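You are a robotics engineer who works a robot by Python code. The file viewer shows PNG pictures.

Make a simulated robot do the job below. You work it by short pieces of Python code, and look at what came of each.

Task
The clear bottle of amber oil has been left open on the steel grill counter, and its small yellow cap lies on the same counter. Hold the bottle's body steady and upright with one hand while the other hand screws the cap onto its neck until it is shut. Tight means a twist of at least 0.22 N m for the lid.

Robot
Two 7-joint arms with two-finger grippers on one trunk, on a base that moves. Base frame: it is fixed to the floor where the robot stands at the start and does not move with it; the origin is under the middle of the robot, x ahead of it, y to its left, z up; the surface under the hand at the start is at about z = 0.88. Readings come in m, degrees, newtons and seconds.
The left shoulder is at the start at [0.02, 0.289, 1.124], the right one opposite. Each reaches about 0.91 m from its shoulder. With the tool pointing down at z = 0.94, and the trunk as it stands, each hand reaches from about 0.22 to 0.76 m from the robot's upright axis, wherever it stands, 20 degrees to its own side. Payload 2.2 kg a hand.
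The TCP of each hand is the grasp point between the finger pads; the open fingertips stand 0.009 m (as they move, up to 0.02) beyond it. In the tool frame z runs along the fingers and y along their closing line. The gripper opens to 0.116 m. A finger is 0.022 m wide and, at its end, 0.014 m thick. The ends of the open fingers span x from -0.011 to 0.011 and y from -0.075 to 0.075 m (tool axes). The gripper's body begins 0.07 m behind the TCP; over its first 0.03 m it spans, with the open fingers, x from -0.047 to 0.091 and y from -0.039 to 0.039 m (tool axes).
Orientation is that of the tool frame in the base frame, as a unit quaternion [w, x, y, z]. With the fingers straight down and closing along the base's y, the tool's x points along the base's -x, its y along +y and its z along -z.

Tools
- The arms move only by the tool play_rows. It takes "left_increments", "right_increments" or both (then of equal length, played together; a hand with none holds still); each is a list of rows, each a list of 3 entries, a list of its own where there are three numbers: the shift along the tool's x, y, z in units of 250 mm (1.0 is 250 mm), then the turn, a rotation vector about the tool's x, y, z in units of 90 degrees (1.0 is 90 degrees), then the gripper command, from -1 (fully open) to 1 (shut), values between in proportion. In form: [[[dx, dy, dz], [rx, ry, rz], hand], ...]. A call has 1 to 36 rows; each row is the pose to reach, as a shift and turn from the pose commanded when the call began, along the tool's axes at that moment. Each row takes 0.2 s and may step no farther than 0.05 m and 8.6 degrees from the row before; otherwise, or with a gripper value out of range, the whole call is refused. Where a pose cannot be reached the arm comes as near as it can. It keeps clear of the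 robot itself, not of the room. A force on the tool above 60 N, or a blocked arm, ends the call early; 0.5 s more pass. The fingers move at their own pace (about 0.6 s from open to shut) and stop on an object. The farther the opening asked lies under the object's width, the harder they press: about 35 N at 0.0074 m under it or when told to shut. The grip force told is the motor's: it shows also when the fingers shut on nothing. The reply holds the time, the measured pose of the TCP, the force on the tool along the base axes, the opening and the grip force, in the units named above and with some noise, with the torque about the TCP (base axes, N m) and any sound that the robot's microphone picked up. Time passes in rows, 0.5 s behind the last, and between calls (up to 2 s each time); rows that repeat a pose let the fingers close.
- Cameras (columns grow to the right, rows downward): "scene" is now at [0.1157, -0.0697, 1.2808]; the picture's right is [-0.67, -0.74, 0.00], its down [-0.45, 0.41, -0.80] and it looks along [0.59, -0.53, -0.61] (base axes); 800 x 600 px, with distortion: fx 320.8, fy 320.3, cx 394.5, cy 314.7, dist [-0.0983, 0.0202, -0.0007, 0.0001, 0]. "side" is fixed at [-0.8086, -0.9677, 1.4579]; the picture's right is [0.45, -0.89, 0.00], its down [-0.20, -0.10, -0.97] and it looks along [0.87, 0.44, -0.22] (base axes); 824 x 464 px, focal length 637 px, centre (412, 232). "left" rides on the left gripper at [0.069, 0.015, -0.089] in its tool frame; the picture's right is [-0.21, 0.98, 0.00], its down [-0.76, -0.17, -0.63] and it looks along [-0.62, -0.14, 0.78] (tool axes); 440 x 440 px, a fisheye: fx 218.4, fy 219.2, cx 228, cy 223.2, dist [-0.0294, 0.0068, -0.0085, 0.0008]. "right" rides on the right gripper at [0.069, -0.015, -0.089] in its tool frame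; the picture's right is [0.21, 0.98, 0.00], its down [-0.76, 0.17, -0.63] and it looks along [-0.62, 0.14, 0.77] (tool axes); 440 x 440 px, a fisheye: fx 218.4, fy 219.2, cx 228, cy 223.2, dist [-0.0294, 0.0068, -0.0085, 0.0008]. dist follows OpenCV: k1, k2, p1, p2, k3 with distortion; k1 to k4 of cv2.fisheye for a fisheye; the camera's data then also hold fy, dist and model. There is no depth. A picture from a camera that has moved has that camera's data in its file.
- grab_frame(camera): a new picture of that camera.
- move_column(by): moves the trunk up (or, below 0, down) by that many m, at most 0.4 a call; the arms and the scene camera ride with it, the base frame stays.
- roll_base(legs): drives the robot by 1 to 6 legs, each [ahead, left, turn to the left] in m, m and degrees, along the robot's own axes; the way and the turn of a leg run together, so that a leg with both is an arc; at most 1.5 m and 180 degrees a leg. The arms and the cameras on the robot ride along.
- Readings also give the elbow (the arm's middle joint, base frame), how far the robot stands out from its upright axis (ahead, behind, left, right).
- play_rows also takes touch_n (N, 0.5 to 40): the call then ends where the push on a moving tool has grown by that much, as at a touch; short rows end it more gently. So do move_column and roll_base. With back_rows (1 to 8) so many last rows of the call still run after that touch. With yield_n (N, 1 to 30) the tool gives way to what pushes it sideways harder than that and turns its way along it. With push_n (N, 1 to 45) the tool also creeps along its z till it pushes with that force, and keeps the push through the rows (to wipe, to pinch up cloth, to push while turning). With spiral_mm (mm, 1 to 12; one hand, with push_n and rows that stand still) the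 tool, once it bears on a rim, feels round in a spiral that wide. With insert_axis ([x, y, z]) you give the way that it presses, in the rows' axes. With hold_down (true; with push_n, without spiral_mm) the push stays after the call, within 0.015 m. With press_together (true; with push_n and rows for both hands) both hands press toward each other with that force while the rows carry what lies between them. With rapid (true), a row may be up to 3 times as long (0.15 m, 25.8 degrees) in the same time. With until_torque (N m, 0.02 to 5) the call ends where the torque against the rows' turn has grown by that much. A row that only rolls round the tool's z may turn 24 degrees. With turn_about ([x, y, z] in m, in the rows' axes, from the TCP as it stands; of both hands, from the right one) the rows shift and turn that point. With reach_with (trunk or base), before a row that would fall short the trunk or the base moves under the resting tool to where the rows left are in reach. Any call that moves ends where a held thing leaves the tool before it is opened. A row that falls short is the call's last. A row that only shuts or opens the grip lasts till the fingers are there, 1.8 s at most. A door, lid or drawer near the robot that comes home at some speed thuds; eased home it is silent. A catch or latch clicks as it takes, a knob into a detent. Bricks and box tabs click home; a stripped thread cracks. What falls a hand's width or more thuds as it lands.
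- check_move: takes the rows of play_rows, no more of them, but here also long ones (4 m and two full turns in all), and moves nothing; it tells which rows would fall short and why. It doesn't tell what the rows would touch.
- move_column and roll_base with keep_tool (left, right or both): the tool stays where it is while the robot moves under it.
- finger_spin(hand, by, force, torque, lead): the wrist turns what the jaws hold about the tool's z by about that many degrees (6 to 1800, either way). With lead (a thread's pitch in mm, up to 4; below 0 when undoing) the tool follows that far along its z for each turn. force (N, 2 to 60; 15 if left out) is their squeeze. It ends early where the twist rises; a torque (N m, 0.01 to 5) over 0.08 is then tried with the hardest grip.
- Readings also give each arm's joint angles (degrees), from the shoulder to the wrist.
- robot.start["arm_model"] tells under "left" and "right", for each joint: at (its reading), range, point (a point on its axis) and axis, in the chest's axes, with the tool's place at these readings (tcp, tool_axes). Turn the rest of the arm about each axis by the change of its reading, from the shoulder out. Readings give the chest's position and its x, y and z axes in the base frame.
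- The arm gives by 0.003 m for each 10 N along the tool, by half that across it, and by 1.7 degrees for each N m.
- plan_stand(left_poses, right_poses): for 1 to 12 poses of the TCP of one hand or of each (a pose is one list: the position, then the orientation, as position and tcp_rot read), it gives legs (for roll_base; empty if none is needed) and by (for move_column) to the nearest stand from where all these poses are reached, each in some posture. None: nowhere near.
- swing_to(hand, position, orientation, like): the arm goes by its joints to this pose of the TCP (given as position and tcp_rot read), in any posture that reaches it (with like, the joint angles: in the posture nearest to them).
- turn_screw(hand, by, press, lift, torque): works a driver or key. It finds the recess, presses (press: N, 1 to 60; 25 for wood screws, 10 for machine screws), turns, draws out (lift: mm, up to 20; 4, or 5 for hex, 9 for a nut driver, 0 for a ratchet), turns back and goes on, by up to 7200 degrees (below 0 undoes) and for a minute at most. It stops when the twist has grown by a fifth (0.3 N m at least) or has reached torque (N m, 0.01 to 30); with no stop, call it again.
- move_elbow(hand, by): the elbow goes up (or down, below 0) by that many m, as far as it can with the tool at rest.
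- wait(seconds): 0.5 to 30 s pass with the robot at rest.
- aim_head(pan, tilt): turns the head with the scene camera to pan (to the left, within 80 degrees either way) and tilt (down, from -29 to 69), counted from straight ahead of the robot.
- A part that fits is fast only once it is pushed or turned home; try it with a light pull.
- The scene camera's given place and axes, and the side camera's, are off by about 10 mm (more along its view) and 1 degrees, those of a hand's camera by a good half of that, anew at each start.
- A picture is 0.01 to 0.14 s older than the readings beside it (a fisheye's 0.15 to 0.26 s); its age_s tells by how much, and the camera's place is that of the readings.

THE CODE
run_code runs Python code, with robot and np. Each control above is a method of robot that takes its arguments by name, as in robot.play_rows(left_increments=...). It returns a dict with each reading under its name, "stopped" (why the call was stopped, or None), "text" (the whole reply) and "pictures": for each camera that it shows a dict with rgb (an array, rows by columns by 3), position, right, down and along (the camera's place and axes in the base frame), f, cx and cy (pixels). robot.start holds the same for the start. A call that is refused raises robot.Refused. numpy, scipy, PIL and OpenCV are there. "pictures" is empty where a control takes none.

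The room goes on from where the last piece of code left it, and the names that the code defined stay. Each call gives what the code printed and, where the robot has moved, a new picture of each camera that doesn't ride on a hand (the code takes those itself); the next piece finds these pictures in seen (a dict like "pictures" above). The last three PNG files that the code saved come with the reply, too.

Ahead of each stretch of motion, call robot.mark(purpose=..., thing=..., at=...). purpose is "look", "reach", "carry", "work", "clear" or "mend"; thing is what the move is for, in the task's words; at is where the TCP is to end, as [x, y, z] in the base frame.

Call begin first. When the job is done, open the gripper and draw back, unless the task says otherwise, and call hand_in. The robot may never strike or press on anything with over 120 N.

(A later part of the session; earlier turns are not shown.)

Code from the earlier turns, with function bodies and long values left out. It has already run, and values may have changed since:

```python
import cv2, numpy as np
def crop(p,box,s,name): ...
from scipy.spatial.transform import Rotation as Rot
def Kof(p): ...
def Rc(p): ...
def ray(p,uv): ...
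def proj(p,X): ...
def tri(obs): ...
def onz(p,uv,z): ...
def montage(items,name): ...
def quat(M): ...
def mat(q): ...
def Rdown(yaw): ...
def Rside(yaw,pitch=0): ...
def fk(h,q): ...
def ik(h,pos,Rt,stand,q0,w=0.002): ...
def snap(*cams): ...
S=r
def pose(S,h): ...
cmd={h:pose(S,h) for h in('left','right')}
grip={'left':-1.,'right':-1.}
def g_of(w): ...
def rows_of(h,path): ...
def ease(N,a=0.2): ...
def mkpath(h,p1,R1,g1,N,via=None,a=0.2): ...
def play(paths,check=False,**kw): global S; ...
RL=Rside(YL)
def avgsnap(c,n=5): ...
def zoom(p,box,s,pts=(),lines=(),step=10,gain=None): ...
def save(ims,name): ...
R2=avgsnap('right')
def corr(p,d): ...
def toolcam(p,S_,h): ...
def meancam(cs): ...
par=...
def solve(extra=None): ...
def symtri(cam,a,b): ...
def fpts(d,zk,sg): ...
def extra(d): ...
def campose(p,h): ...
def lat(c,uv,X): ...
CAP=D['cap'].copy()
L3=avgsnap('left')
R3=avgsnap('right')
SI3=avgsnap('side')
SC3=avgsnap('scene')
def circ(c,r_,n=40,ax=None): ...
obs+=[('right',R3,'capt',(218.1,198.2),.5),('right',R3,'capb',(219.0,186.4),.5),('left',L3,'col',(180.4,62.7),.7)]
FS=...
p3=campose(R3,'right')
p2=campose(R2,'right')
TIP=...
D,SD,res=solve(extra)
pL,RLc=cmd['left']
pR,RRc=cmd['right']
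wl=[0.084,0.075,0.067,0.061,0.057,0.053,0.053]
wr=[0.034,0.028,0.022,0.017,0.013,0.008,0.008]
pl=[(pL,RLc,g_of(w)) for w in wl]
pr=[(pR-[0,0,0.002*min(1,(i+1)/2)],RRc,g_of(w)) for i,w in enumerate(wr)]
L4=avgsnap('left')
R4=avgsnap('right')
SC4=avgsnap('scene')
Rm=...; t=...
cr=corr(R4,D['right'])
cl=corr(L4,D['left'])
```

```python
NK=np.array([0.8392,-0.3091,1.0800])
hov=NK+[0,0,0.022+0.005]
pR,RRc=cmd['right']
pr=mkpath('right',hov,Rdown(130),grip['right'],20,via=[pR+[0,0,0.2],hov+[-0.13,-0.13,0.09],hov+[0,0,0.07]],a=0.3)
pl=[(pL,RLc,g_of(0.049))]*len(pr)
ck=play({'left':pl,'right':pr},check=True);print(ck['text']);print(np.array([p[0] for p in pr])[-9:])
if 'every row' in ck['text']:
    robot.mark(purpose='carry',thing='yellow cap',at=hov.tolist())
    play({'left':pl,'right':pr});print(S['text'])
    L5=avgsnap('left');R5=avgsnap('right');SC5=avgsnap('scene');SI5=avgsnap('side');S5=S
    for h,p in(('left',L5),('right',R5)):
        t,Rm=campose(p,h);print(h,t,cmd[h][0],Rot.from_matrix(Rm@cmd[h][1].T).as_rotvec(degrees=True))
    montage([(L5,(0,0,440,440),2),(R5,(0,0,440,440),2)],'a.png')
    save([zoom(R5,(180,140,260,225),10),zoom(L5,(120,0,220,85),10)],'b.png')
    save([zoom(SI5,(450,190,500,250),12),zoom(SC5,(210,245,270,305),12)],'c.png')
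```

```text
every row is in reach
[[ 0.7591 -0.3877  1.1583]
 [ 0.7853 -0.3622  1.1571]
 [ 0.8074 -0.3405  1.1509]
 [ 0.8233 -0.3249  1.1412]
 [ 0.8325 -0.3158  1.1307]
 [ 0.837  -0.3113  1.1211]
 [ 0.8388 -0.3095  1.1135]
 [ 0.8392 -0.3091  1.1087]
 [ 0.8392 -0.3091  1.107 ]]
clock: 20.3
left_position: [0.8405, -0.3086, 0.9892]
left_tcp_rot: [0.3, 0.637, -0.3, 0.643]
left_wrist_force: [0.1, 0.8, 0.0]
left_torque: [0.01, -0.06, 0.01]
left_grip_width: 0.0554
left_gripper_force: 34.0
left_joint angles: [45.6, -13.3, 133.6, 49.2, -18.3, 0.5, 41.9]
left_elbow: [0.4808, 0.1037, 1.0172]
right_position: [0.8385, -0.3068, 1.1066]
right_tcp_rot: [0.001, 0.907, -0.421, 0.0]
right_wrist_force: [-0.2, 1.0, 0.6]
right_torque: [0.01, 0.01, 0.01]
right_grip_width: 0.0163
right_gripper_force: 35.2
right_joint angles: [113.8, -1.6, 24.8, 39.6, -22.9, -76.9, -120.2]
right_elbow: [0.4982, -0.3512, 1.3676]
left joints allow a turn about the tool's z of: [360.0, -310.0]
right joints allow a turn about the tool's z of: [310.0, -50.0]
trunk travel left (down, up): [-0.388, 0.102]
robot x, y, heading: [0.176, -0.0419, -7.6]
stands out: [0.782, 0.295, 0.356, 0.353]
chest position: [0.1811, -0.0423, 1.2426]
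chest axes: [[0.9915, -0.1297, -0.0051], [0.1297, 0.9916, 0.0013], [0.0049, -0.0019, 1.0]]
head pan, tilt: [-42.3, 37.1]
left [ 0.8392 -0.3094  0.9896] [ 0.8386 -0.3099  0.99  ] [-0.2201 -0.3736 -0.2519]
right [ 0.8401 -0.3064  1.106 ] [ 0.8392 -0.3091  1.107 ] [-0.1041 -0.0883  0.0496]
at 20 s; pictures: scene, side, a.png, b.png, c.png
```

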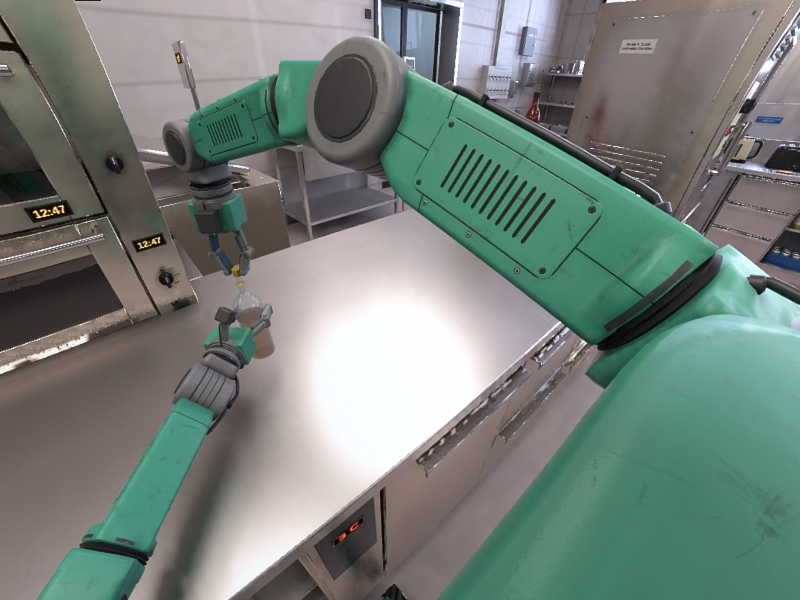

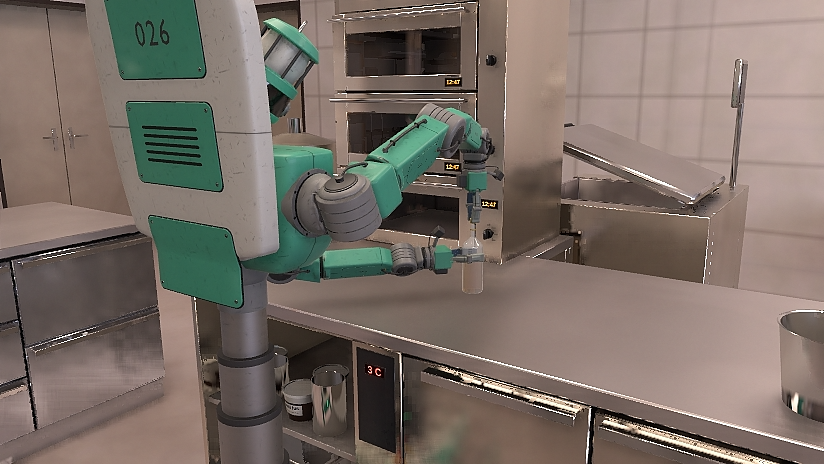

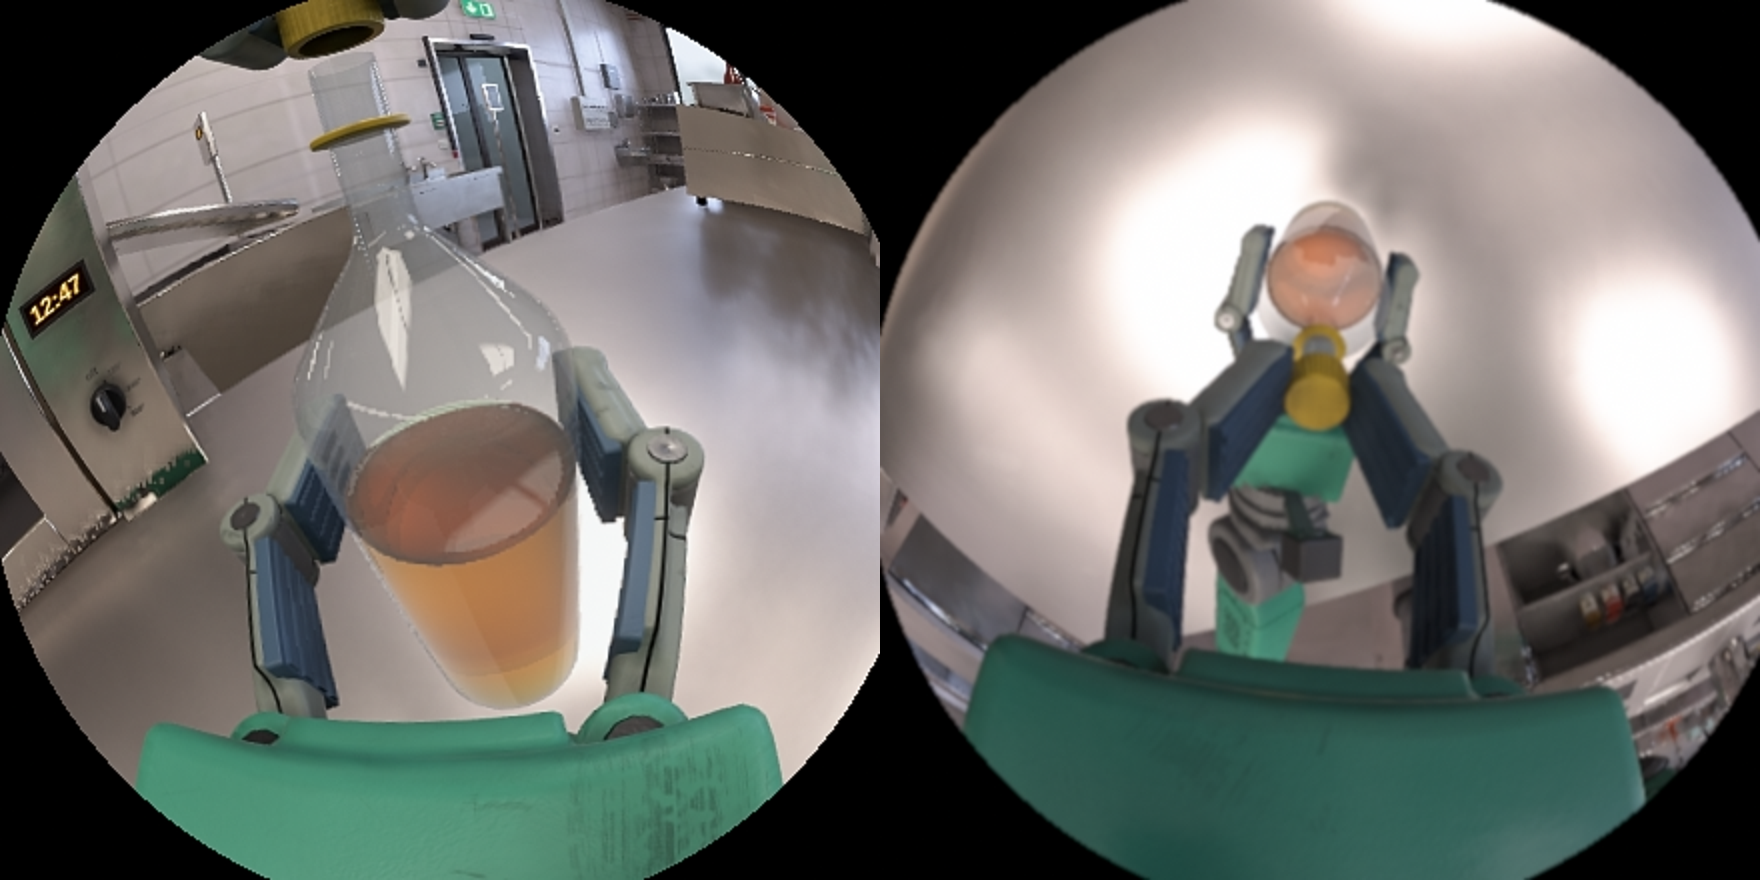

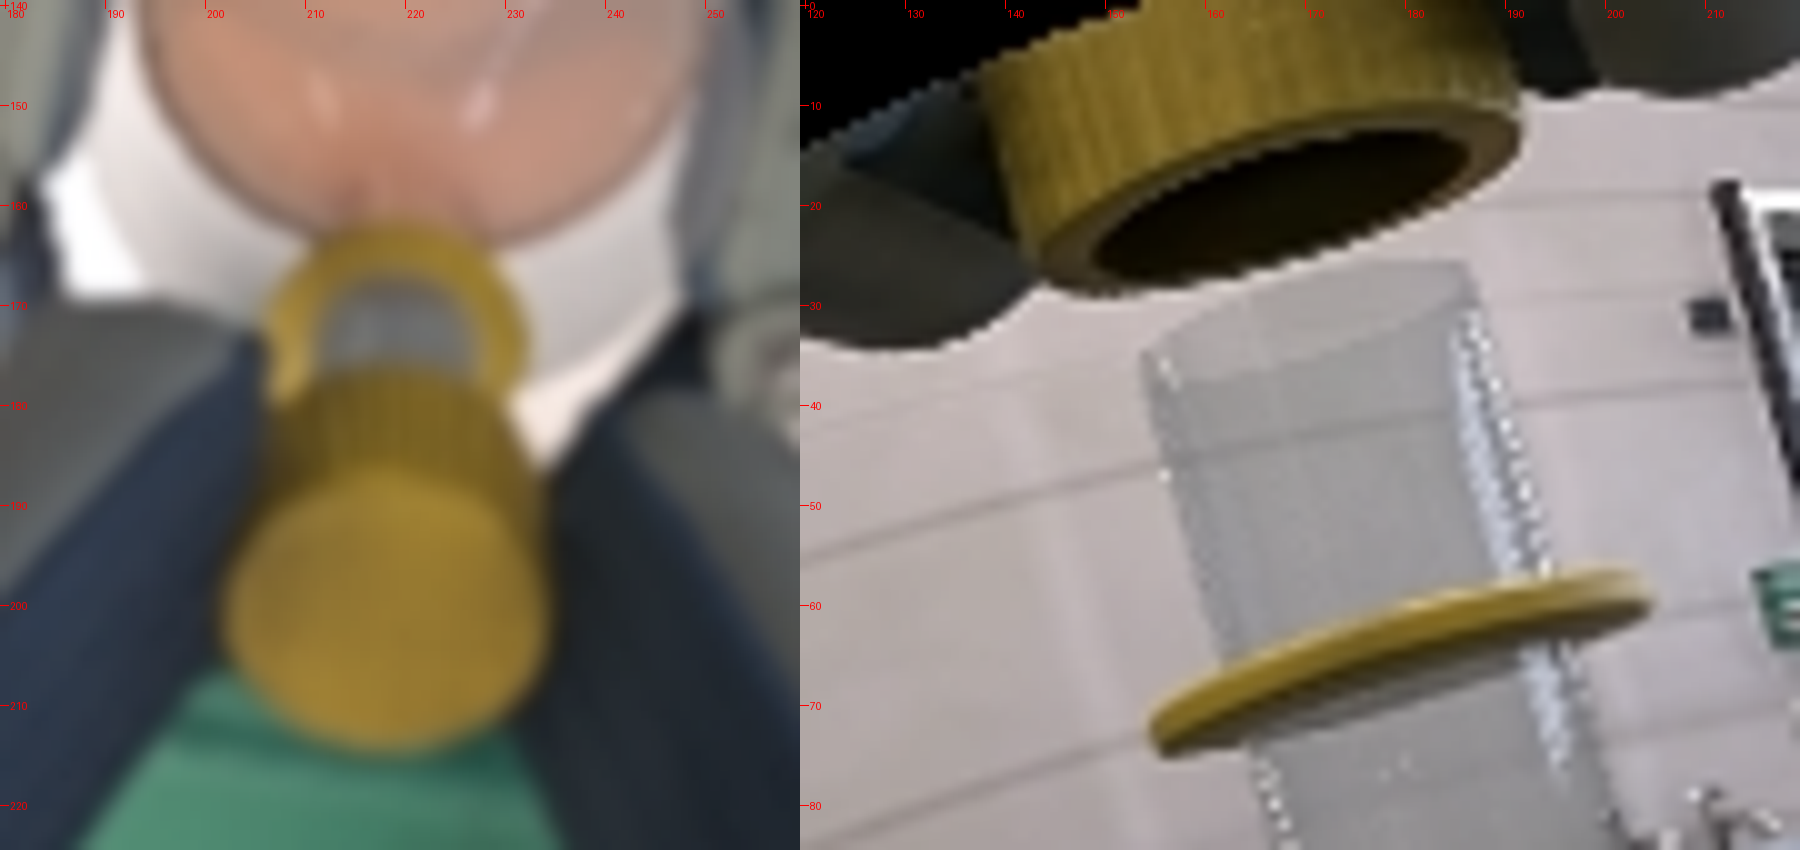

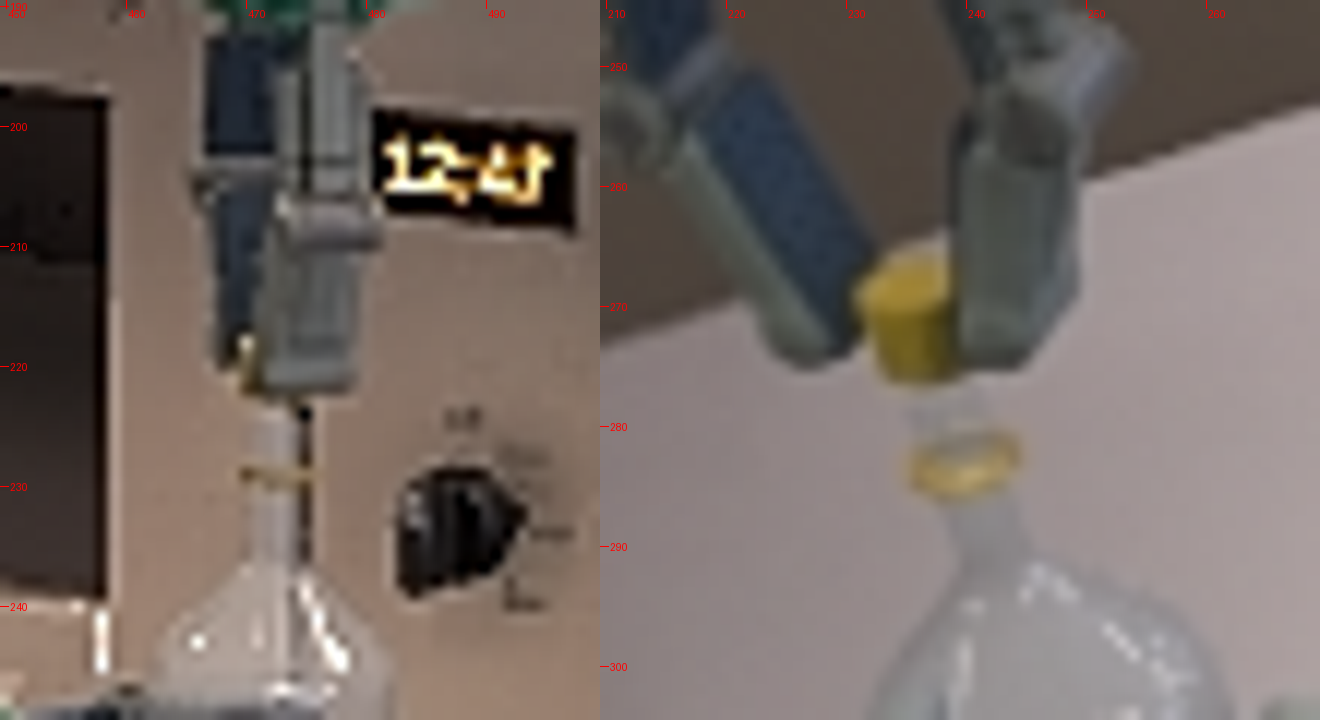

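```python
cr=corr(R5,D['right']);cl=corr(L5,D['left'])
Xc,e1=tri([(cl,(167.2,19.8)),(cr,(218.7,188.5))]);Xr,e2=tri([(cl,(179.4,66.0)),(cr,(219.1,173.9))])
print(Xc,e1,Xr,e2,'cap-ring',Xc-Xr, 'in left tool',RL.T@(Xc-Xr))
print(lat(cl,(170,31.5),Xr),lat(cl,(179.4,66),Xr),lat(cl,(167.2,19.8),Xr))
def onray(c,uv,X): o,d=ray(c,uv);return o+d*((X-o)@d)
a1=onray(cl,(167.2,19.8),Xc);a2=onray(cl,(179.4,66),Xr);b1=onray(cr,(218.7,188.5),Xc);b2=onray(cr,(219.1,173.9),Xr)
save([zoom(R5,(190,150,250,225),12,lines=[proj(cr,circ(b1,.0086)),proj(cr,circ(b1+[0,0,.0132],.0086)),proj(cr,circ(b2,.0093))]),
 zoom(L5,(130,0,215,80),12,lines=[proj(cl,circ(a1,.0086)),proj(cl,circ(a1,.0067)),proj(cl,circ(a2,.0093)),proj(cl,circ(a2+[0,0,.0148],.0059))])],'a.png')
save([zoom(L5,(120,0,320,370),3,lines=[proj(cl,circ([a2[0],a2[1],z],.0297)) for z in(.89,.94,.987)]),zoom(R5,(170,90,280,200),9,lines=[proj(cr,circ([b2[0],b2[1],z],.0297)) for z in(.886,.987)])],'b.png')
t,Rm=campose(R5,'right');print(Rm.T@(b1-t))
```

```text
[ 0.8398 -0.3075  1.0853] [0.00125711599976449, 0.0012571159997643655] [ 0.8393 -0.3067  1.0642] [0.0013132421796245223, 0.0013132421796246032] cap-ring [ 0.0005 -0.0008  0.0212] in left tool [0.0212 0.0002 0.0009]
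(-0.001438784932485171, 1.0794037626446074) (-0.0013129151204348266, 1.0641481551773153) (-0.0016053830185033813, 1.0849999211201753)
[ 0.0004 -0.0003  0.0207]
at 20 s; pictures: a.png, b.png
```

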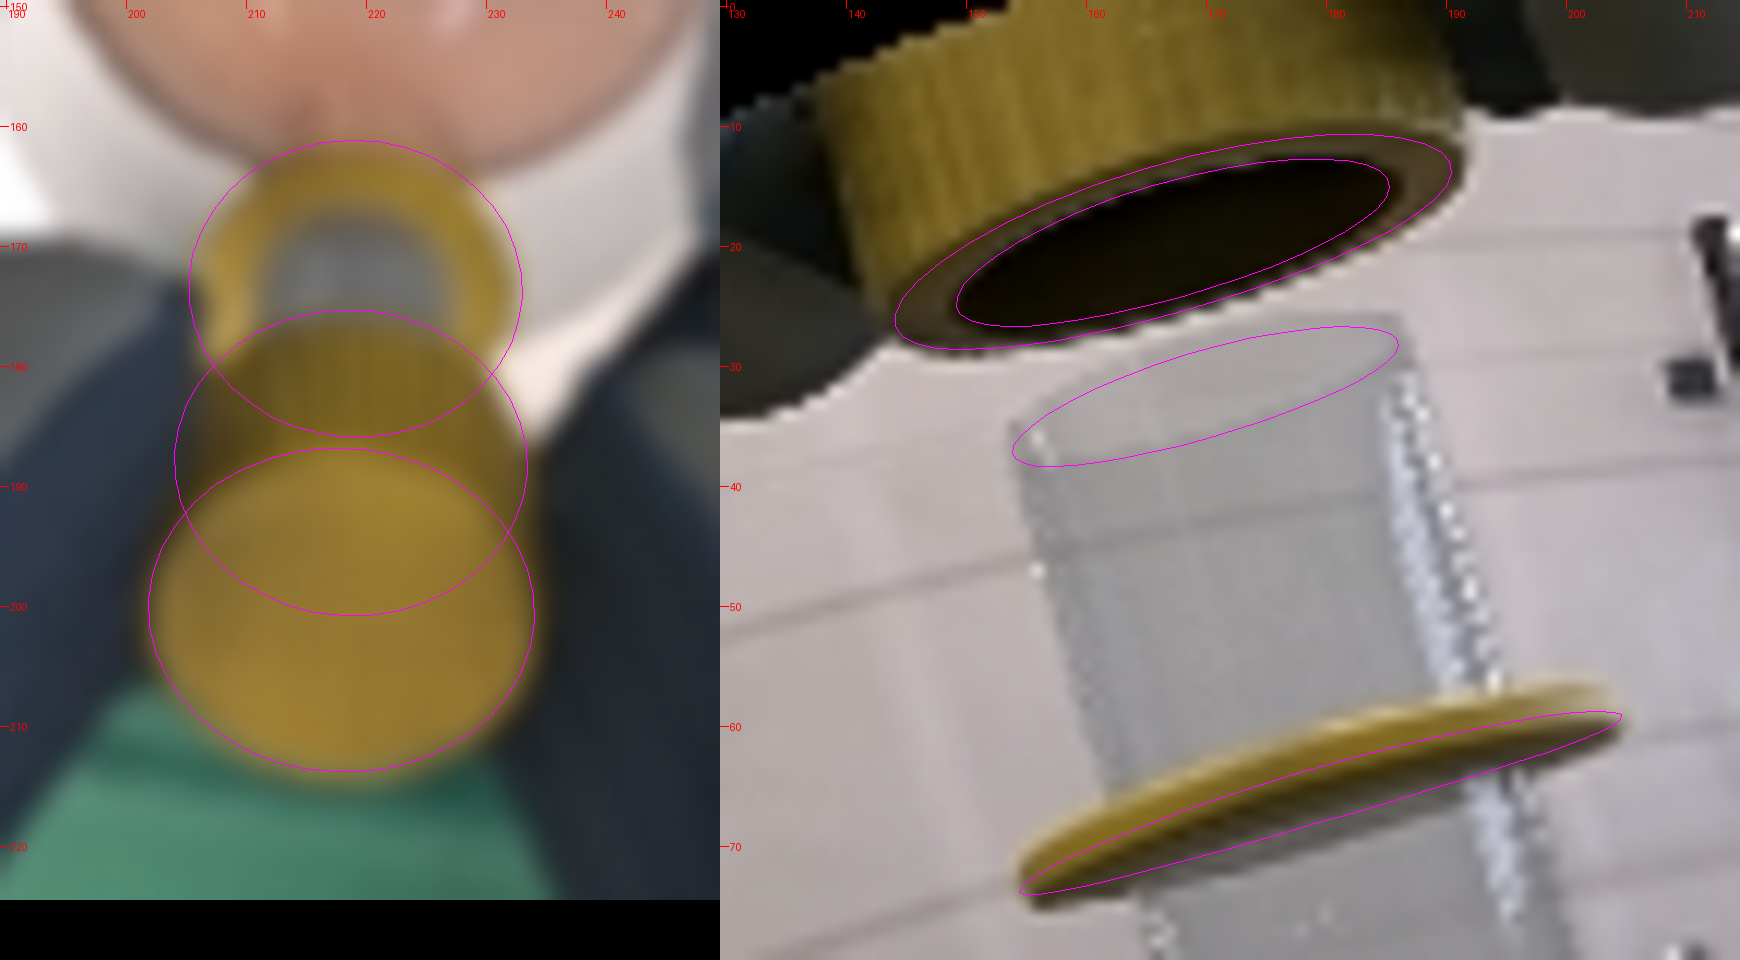

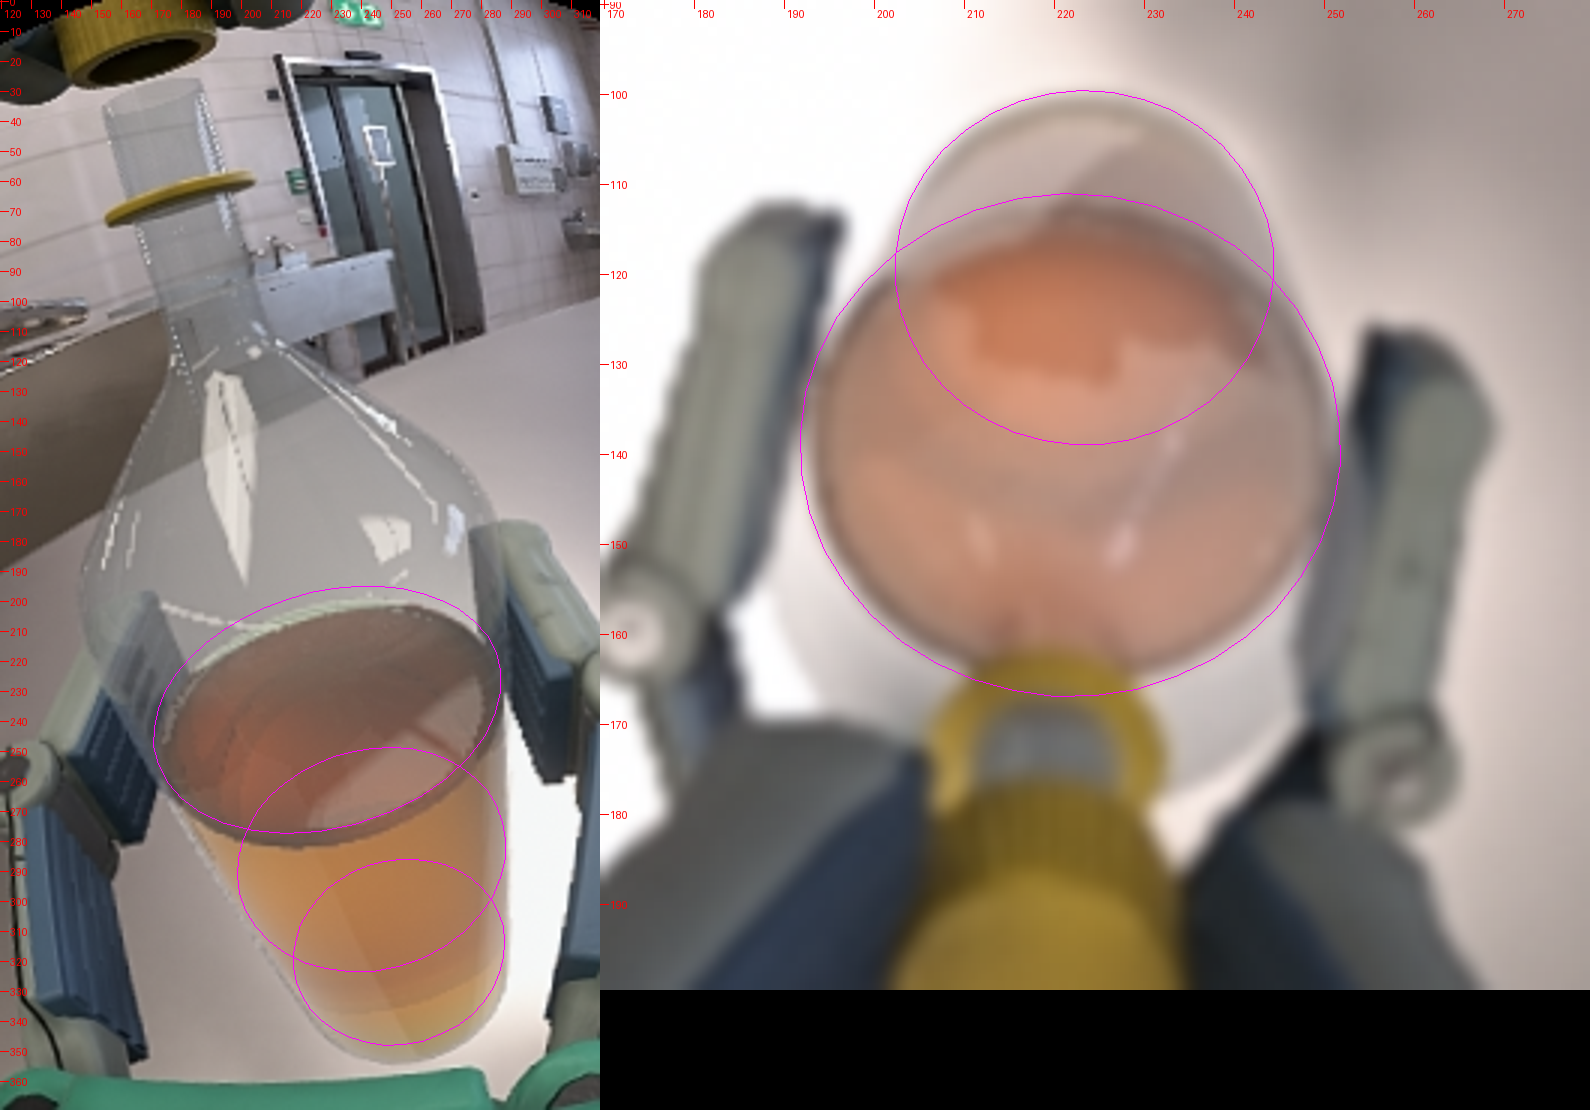

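```python
pR,RRc=cmd['right'];dxy=np.array([-0.0003,0.0005,0])
zs=np.r_[0.002,0.004,np.arange(0.0055,0.0186,0.0013)]
pr=[(pR+dxy-[0,0,z],RRc,grip['right']) for z in zs]
robot.mark(purpose='carry',thing='yellow cap',at=pr[-1][0].tolist())
play({'right':pr},touch_n=3);print(S['text'])
def look():
    Lx=avgsnap('left',3);Rx=avgsnap('right',3)
    print('cam poses',campose(Lx,'left')[0],campose(Rx,'right')[0])
    save([zoom(Rx,(170,130,270,230),7),zoom(Lx,(110,0,240,100),8)],'a.png');return Lx,Rx
L6,R6=look()
```

```text
clock: 21.9
left_position: [0.8406, -0.3087, 0.9892]
left_tcp_rot: [0.3, 0.638, -0.3, 0.643]
left_wrist_force: [0.1, 0.8, 0.7]
left_torque: [0.0, -0.05, 0.01]
left_grip_width: 0.0554
left_gripper_force: 33.9
left_joint angles: [45.6, -13.4, 133.6, 49.1, -18.3, 0.4, 42.0]
left_elbow: [0.4807, 0.1038, 1.0159]
right_position: [0.8384, -0.3087, 1.1024]
right_tcp_rot: [0.001, 0.907, -0.421, 0.0]
right_wrist_force: [-0.9, 0.8, 2.0]
right_torque: [-0.01, 0.01, 0.02]
right_grip_width: 0.0163
right_gripper_force: 35.0
right_joint angles: [113.7, -1.5, 24.7, 40.2, -22.9, -76.3, -120.1]
right_elbow: [0.5005, -0.3531, 1.3659]
right joints allow a turn about the tool's z of: [310.0, -60.0]
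trunk travel left (down, up): [-0.388, 0.102]
robot x, y, heading: [0.176, -0.0419, -7.6]
stands out: [0.781, 0.295, 0.356, 0.353]
chest position: [0.181, -0.0422, 1.2426]
chest axes: [[0.9915, -0.1297, -0.005], [0.1297, 0.9916, 0.0012], [0.0048, -0.0018, 1.0]]
head pan, tilt: [-42.3, 37.1]
stopped in row 5 (right hand): the force on the tool changed by as much as was asked; the commanded pose now lies on the row's line, as far along as the tool got
cam poses [ 0.8391 -0.3095  0.9896] [ 0.8386 -0.307   1.1008]
at 22 s; pictures: scene, side, a.png
```

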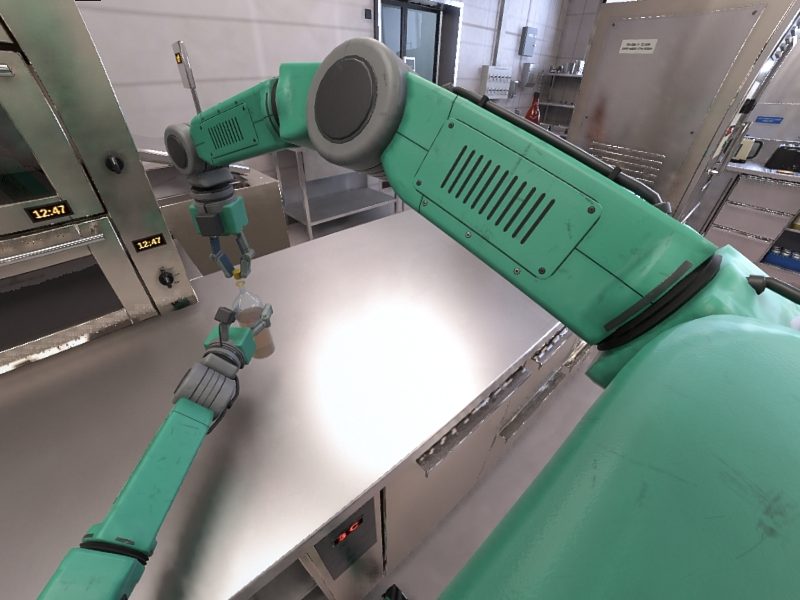

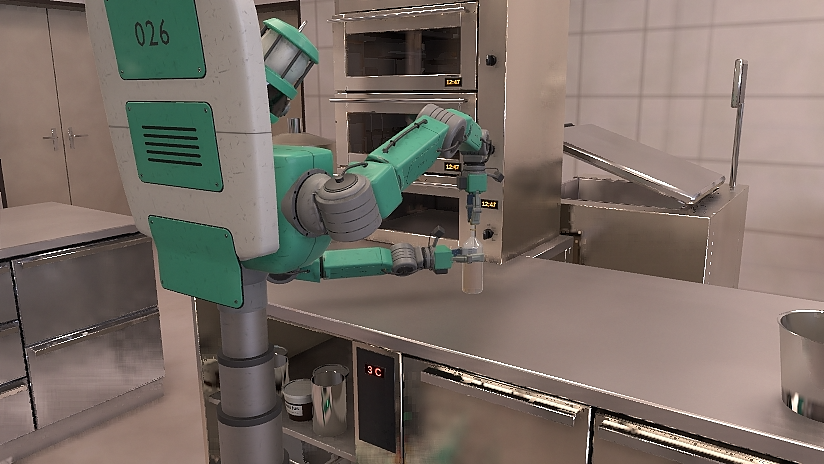

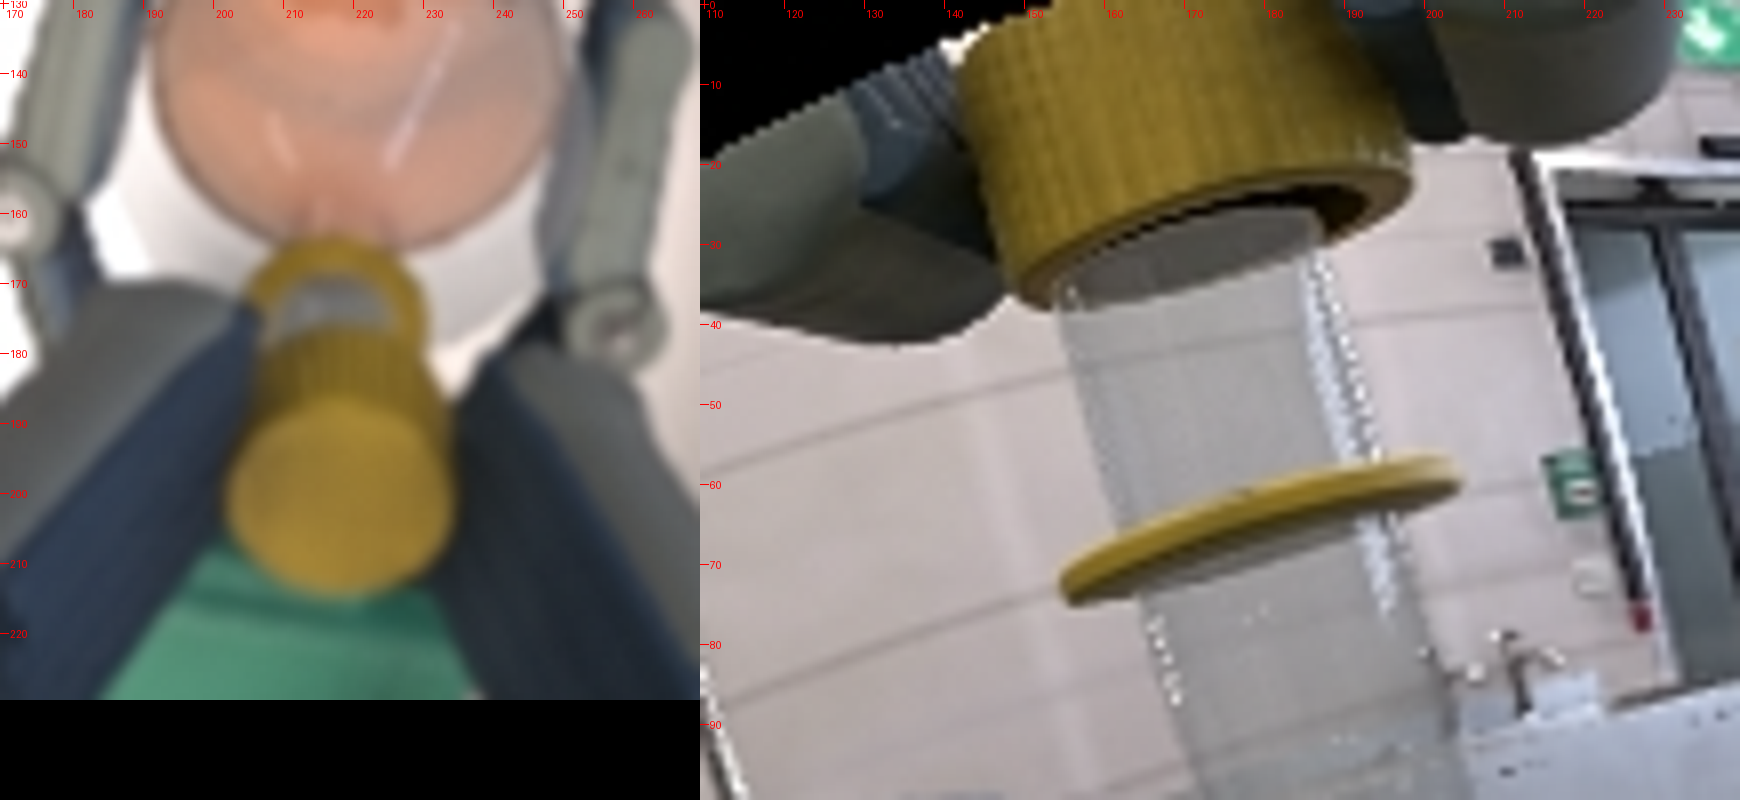

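```python
cr=corr(R6,D['right']);cl=corr(L6,D['left'])
Xc,e1=tri([(cl,(173.3,29.3)),(cr,(218.7,188.8))]);Xr,e2=tri([(cl,(179.4,66.0)),(cr,(216.9,176.2))])
print(Xc,e1,Xr,e2,'cap-ring',Xc-Xr, 'in left tool',RL.T@(Xc-Xr))
a1=onray(cl,(173.3,29.3),Xc);a2=onray(cl,(179.4,66),Xr);b1=onray(cr,(218.7,188.8),Xc);b2n=onray(cr,(216.9,176.2),Xr)
print('ring predicted from last view',proj(cr,b2))
save([zoom(R6,(190,150,250,225),12,lines=[proj(cr,circ(b1,.0086)),proj(cr,circ(b1+[0,0,.0132],.0086)),proj(cr,circ(b2n,.0093))]),
 zoom(L6,(130,0,215,80),12,lines=[proj(cl,circ(a1,.0088)),proj(cl,circ(a1,.0069)),proj(cl,circ(a2,.0093)),proj(cl,circ(a2+[0,0,.0152],.0059))])],'a.png')
print(Rot.from_matrix(campose(R6,'right')[1]@Rdown(130).T).as_rotvec(degrees=True))
```

```text
[ 0.838  -0.3078  1.0798] [0.0011706148918235145, 0.0011706148918236594] [ 0.8392 -0.3068  1.0642] [0.0012757084242638194, 0.0012757084242637992] cap-ring [-0.0012 -0.001   0.0157] in left tool [ 0.0157  0.0016 -0.    ]
ring predicted from last view [[216.6666 176.2215]]
[-0.0661  0.0967  0.1045]
at 22 s; pictures: a.png
```

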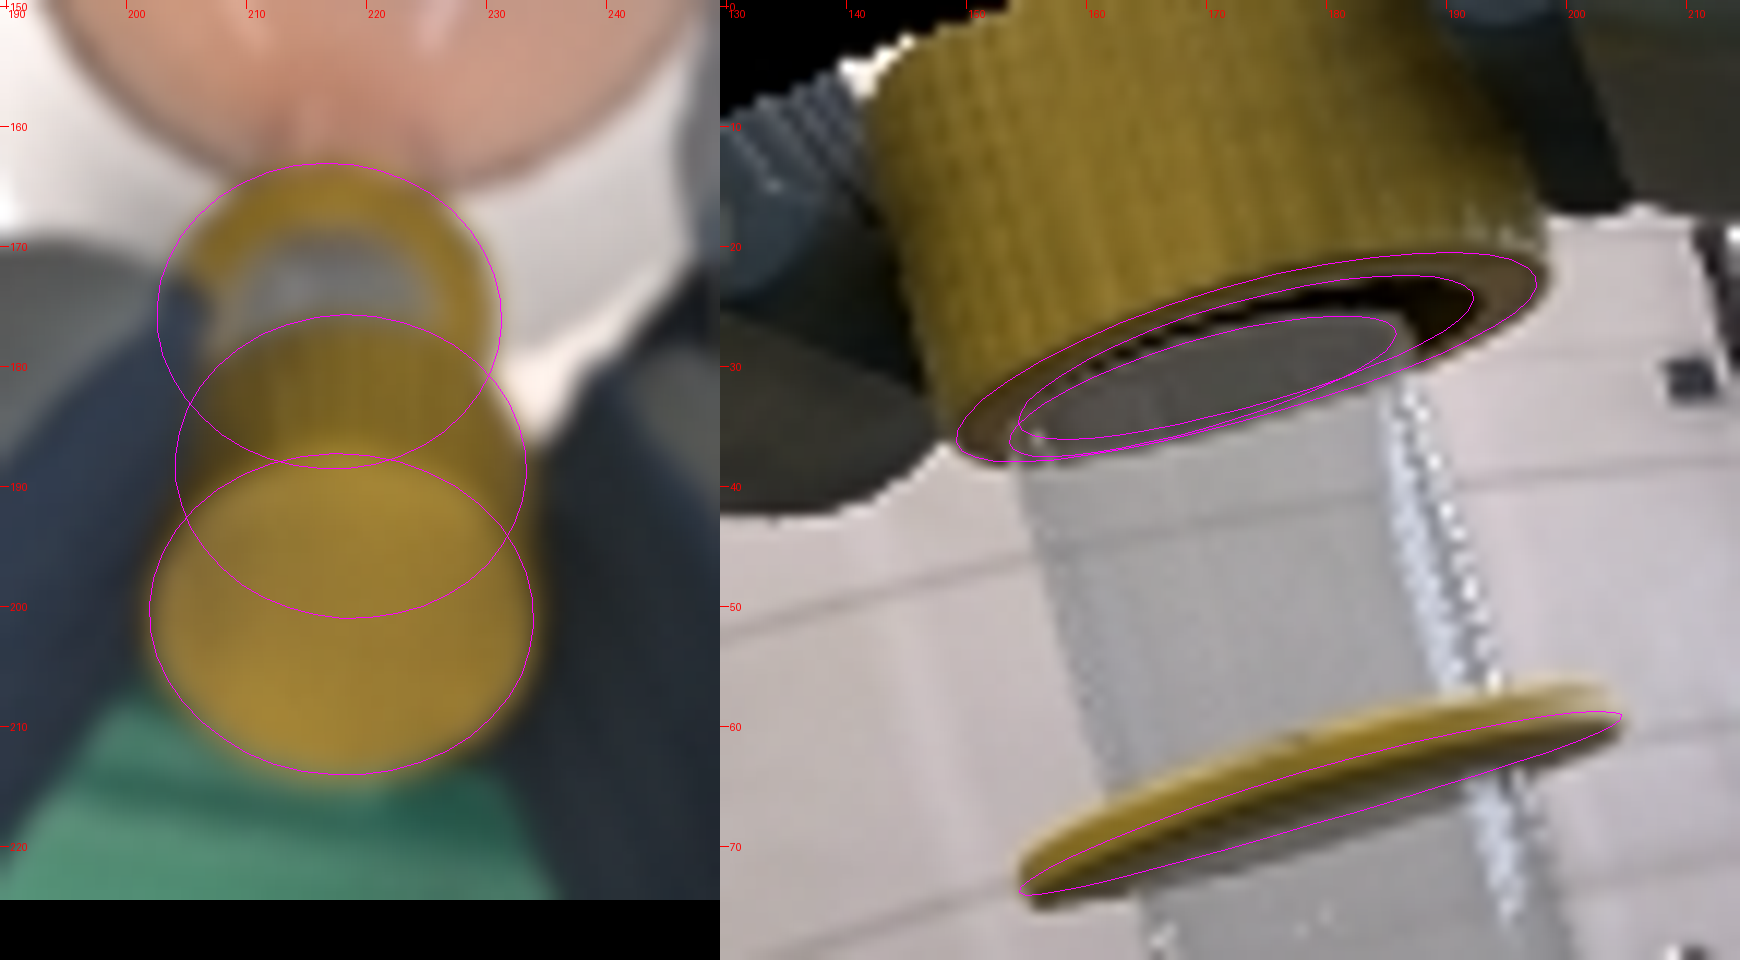

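```python
cmd['right']=campose(R6,'right');pR,RRc=cmd['right'];dxy=np.array([0.0012,0.0010,0]);AX=(pR+dxy)[:2]
zs=np.r_[-0.0006,0.0,np.arange(0.001,0.0125,0.0012)]
pr=[(pR+dxy-[0,0,z],RRc,grip['right']) for z in zs]
robot.mark(purpose='carry',thing='yellow cap',at=pr[-1][0].tolist())
play({'right':pr},touch_n=3);print(S['text'])
L7,R7=look();print(AX)
```

```text
clock: 24.7
left_position: [0.8405, -0.3086, 0.9892]
left_tcp_rot: [0.301, 0.638, -0.301, 0.642]
left_wrist_force: [0.0, -0.5, 0.1]
left_torque: [0.01, -0.08, 0.0]
left_grip_width: 0.0554
left_gripper_force: 34.4
left_joint angles: [45.6, -13.4, 133.7, 49.1, -18.3, 0.4, 41.9]
left_elbow: [0.4802, 0.1021, 1.0164]
right_position: [0.839, -0.3077, 1.0936]
right_tcp_rot: [0.001, 0.907, -0.422, 0.0]
right_wrist_force: [-0.3, 0.1, 2.8]
right_torque: [-0.01, 0.0, 0.01]
right_grip_width: 0.0163
right_gripper_force: 34.1
right_joint angles: [112.8, -1.7, 24.6, 39.7, -22.9, -75.9, -120.1]
right_elbow: [0.5028, -0.3495, 1.3609]
right joints allow a turn about the tool's z of: [310.0, -50.0]
trunk travel left (down, up): [-0.388, 0.102]
robot x, y, heading: [0.176, -0.0419, -7.6]
stands out: [0.782, 0.295, 0.356, 0.353]
chest position: [0.181, -0.0423, 1.2426]
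chest axes: [[0.9915, -0.1297, -0.005], [0.1297, 0.9916, 0.0013], [0.0048, -0.0019, 1.0]]
head pan, tilt: [-42.3, 37.1]
stopped in row 12 (right hand): the force on the tool changed by as much as was asked; the commanded pose now lies on the row's line, as far along as the tool got
cam poses [ 0.8391 -0.3095  0.9896] [ 0.8405 -0.3069  1.0939]
[ 0.8398 -0.306 ]
at 25 s; pictures: scene, side, a.png
```

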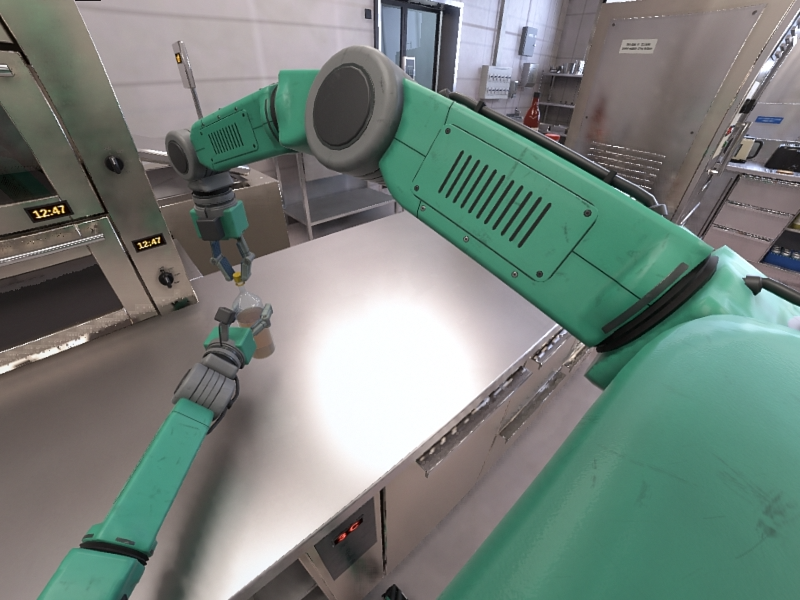

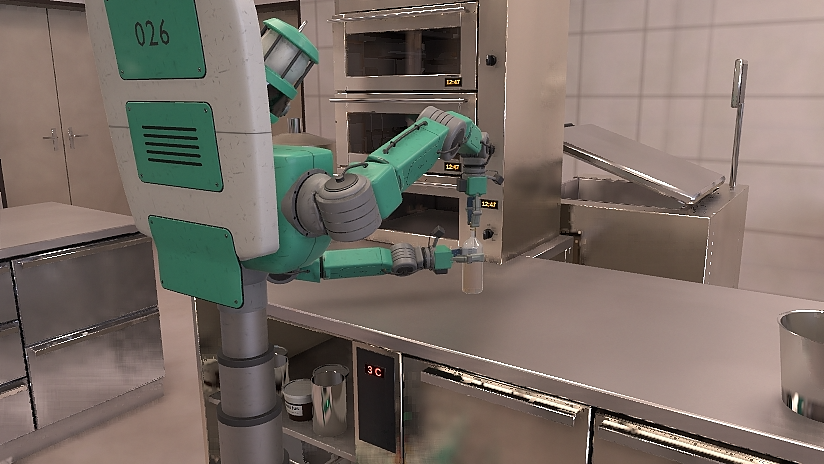

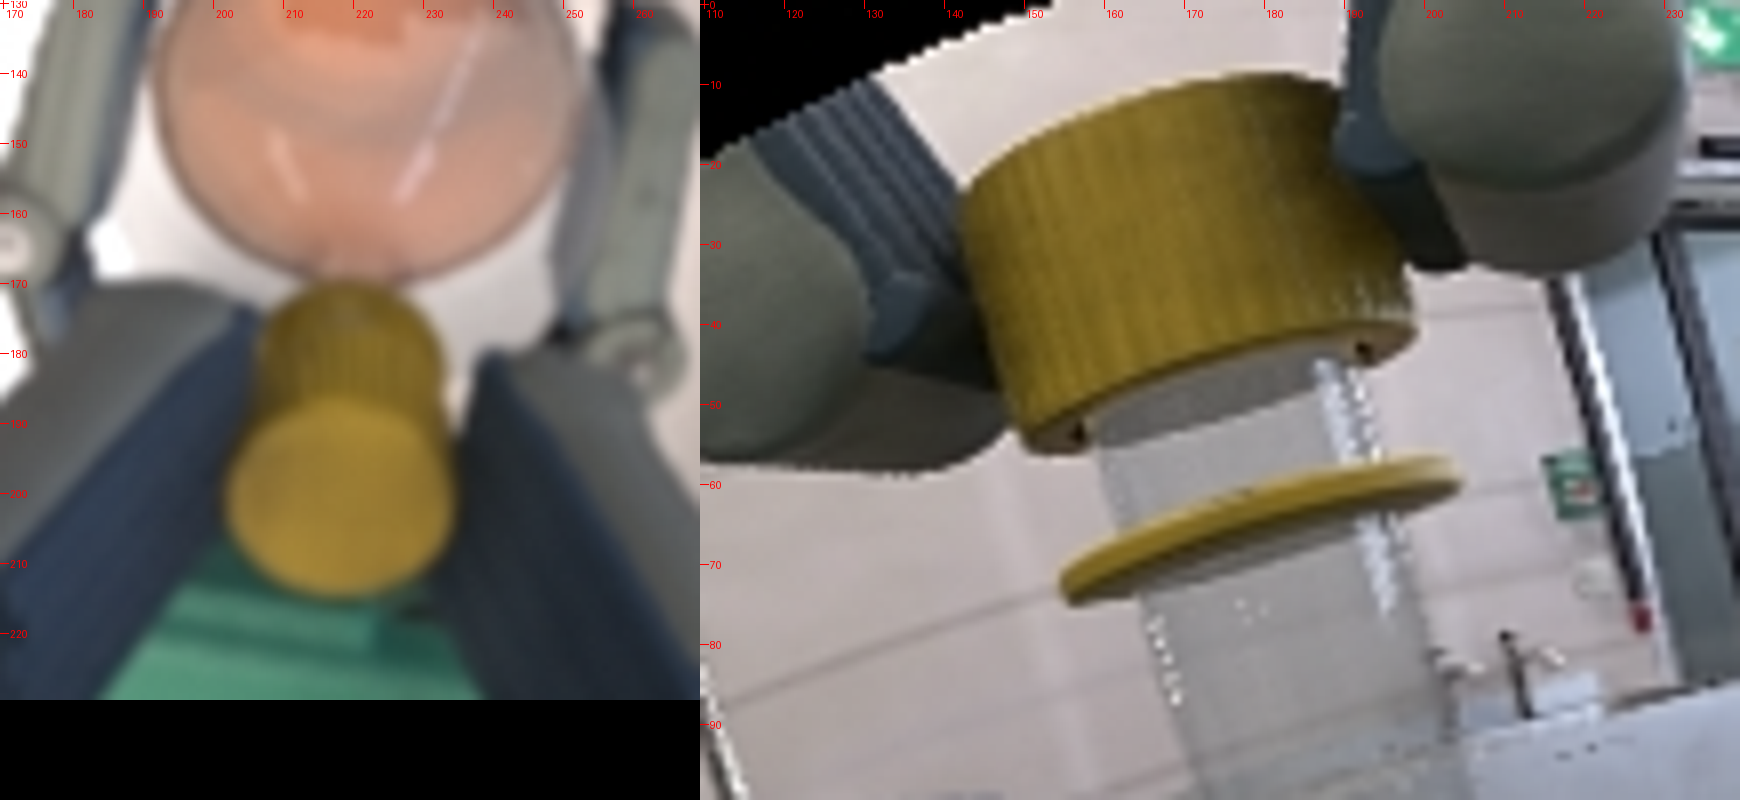

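```python
ang=np.cumsum([6,10]+[14]*13+[10]*8)
rows=[[[0,0,0],[0,0,float(a)/90],grip['right']] for a in ang]
print(ang[-1],robot.check_move(right_increments=rows)['text'])
robot.mark(purpose='work',thing='yellow cap',at=[0.840,-0.307,1.091])
S=robot.play_rows(right_increments=rows,push_n=4,until_torque=0.15);print(S['text'])
L8,R8=look()
def yawof(Rx): x=campose(Rx,'right')[1][:,0];return np.degrees(np.arctan2(-x[1],-x[0]))
print('yaw',yawof(R7),yawof(R8))
```

```text
278 every row is in reach
clock: 29.6
left_position: [0.8407, -0.3084, 0.9892]
left_tcp_rot: [0.301, 0.638, -0.303, 0.641]
left_wrist_force: [-0.2, -0.4, 0.5]
left_torque: [-0.01, -0.09, 0.11]
left_grip_width: 0.0554
left_gripper_force: 34.3
left_joint angles: [45.8, -13.2, 133.3, 49.2, -18.2, 0.6, 42.1]
left_elbow: [0.4807, 0.104, 1.0175]
right_position: [0.8396, -0.3061, 1.0917]
right_tcp_rot: [0.0, 0.883, 0.47, 0.001]
right_wrist_force: [1.4, -0.3, 0.3]
right_torque: [-0.03, -0.1, -0.12]
right_grip_width: 0.0163
right_gripper_force: 35.2
right_joint angles: [114.3, -14.4, -12.7, 40.4, 18.1, -74.5, 119.6]
right_elbow: [0.5015, -0.286, 1.3619]
right joints allow a turn about the tool's z of: [60.0, -310.0]
trunk travel left (down, up): [-0.388, 0.102]
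robot x, y, heading: [0.176, -0.0419, -7.6]
stands out: [0.738, 0.295, 0.356, 0.36]
chest position: [0.1812, -0.0419, 1.2426]
chest axes: [[0.9915, -0.1297, -0.0052], [0.1297, 0.9916, 0.001], [0.005, -0.0017, 1.0]]
head pan, tilt: [-42.3, 37.1]
stopped in row 22 (right hand): the torque grew by the amount asked; the commanded pose is now the measured one
cam poses [ 0.8392 -0.3093  0.9896] [ 0.8397 -0.3064  1.0908]
yaw 130.00465563906923 -124.10923779937784
at 30 s; pictures: scene, side, a.png
```

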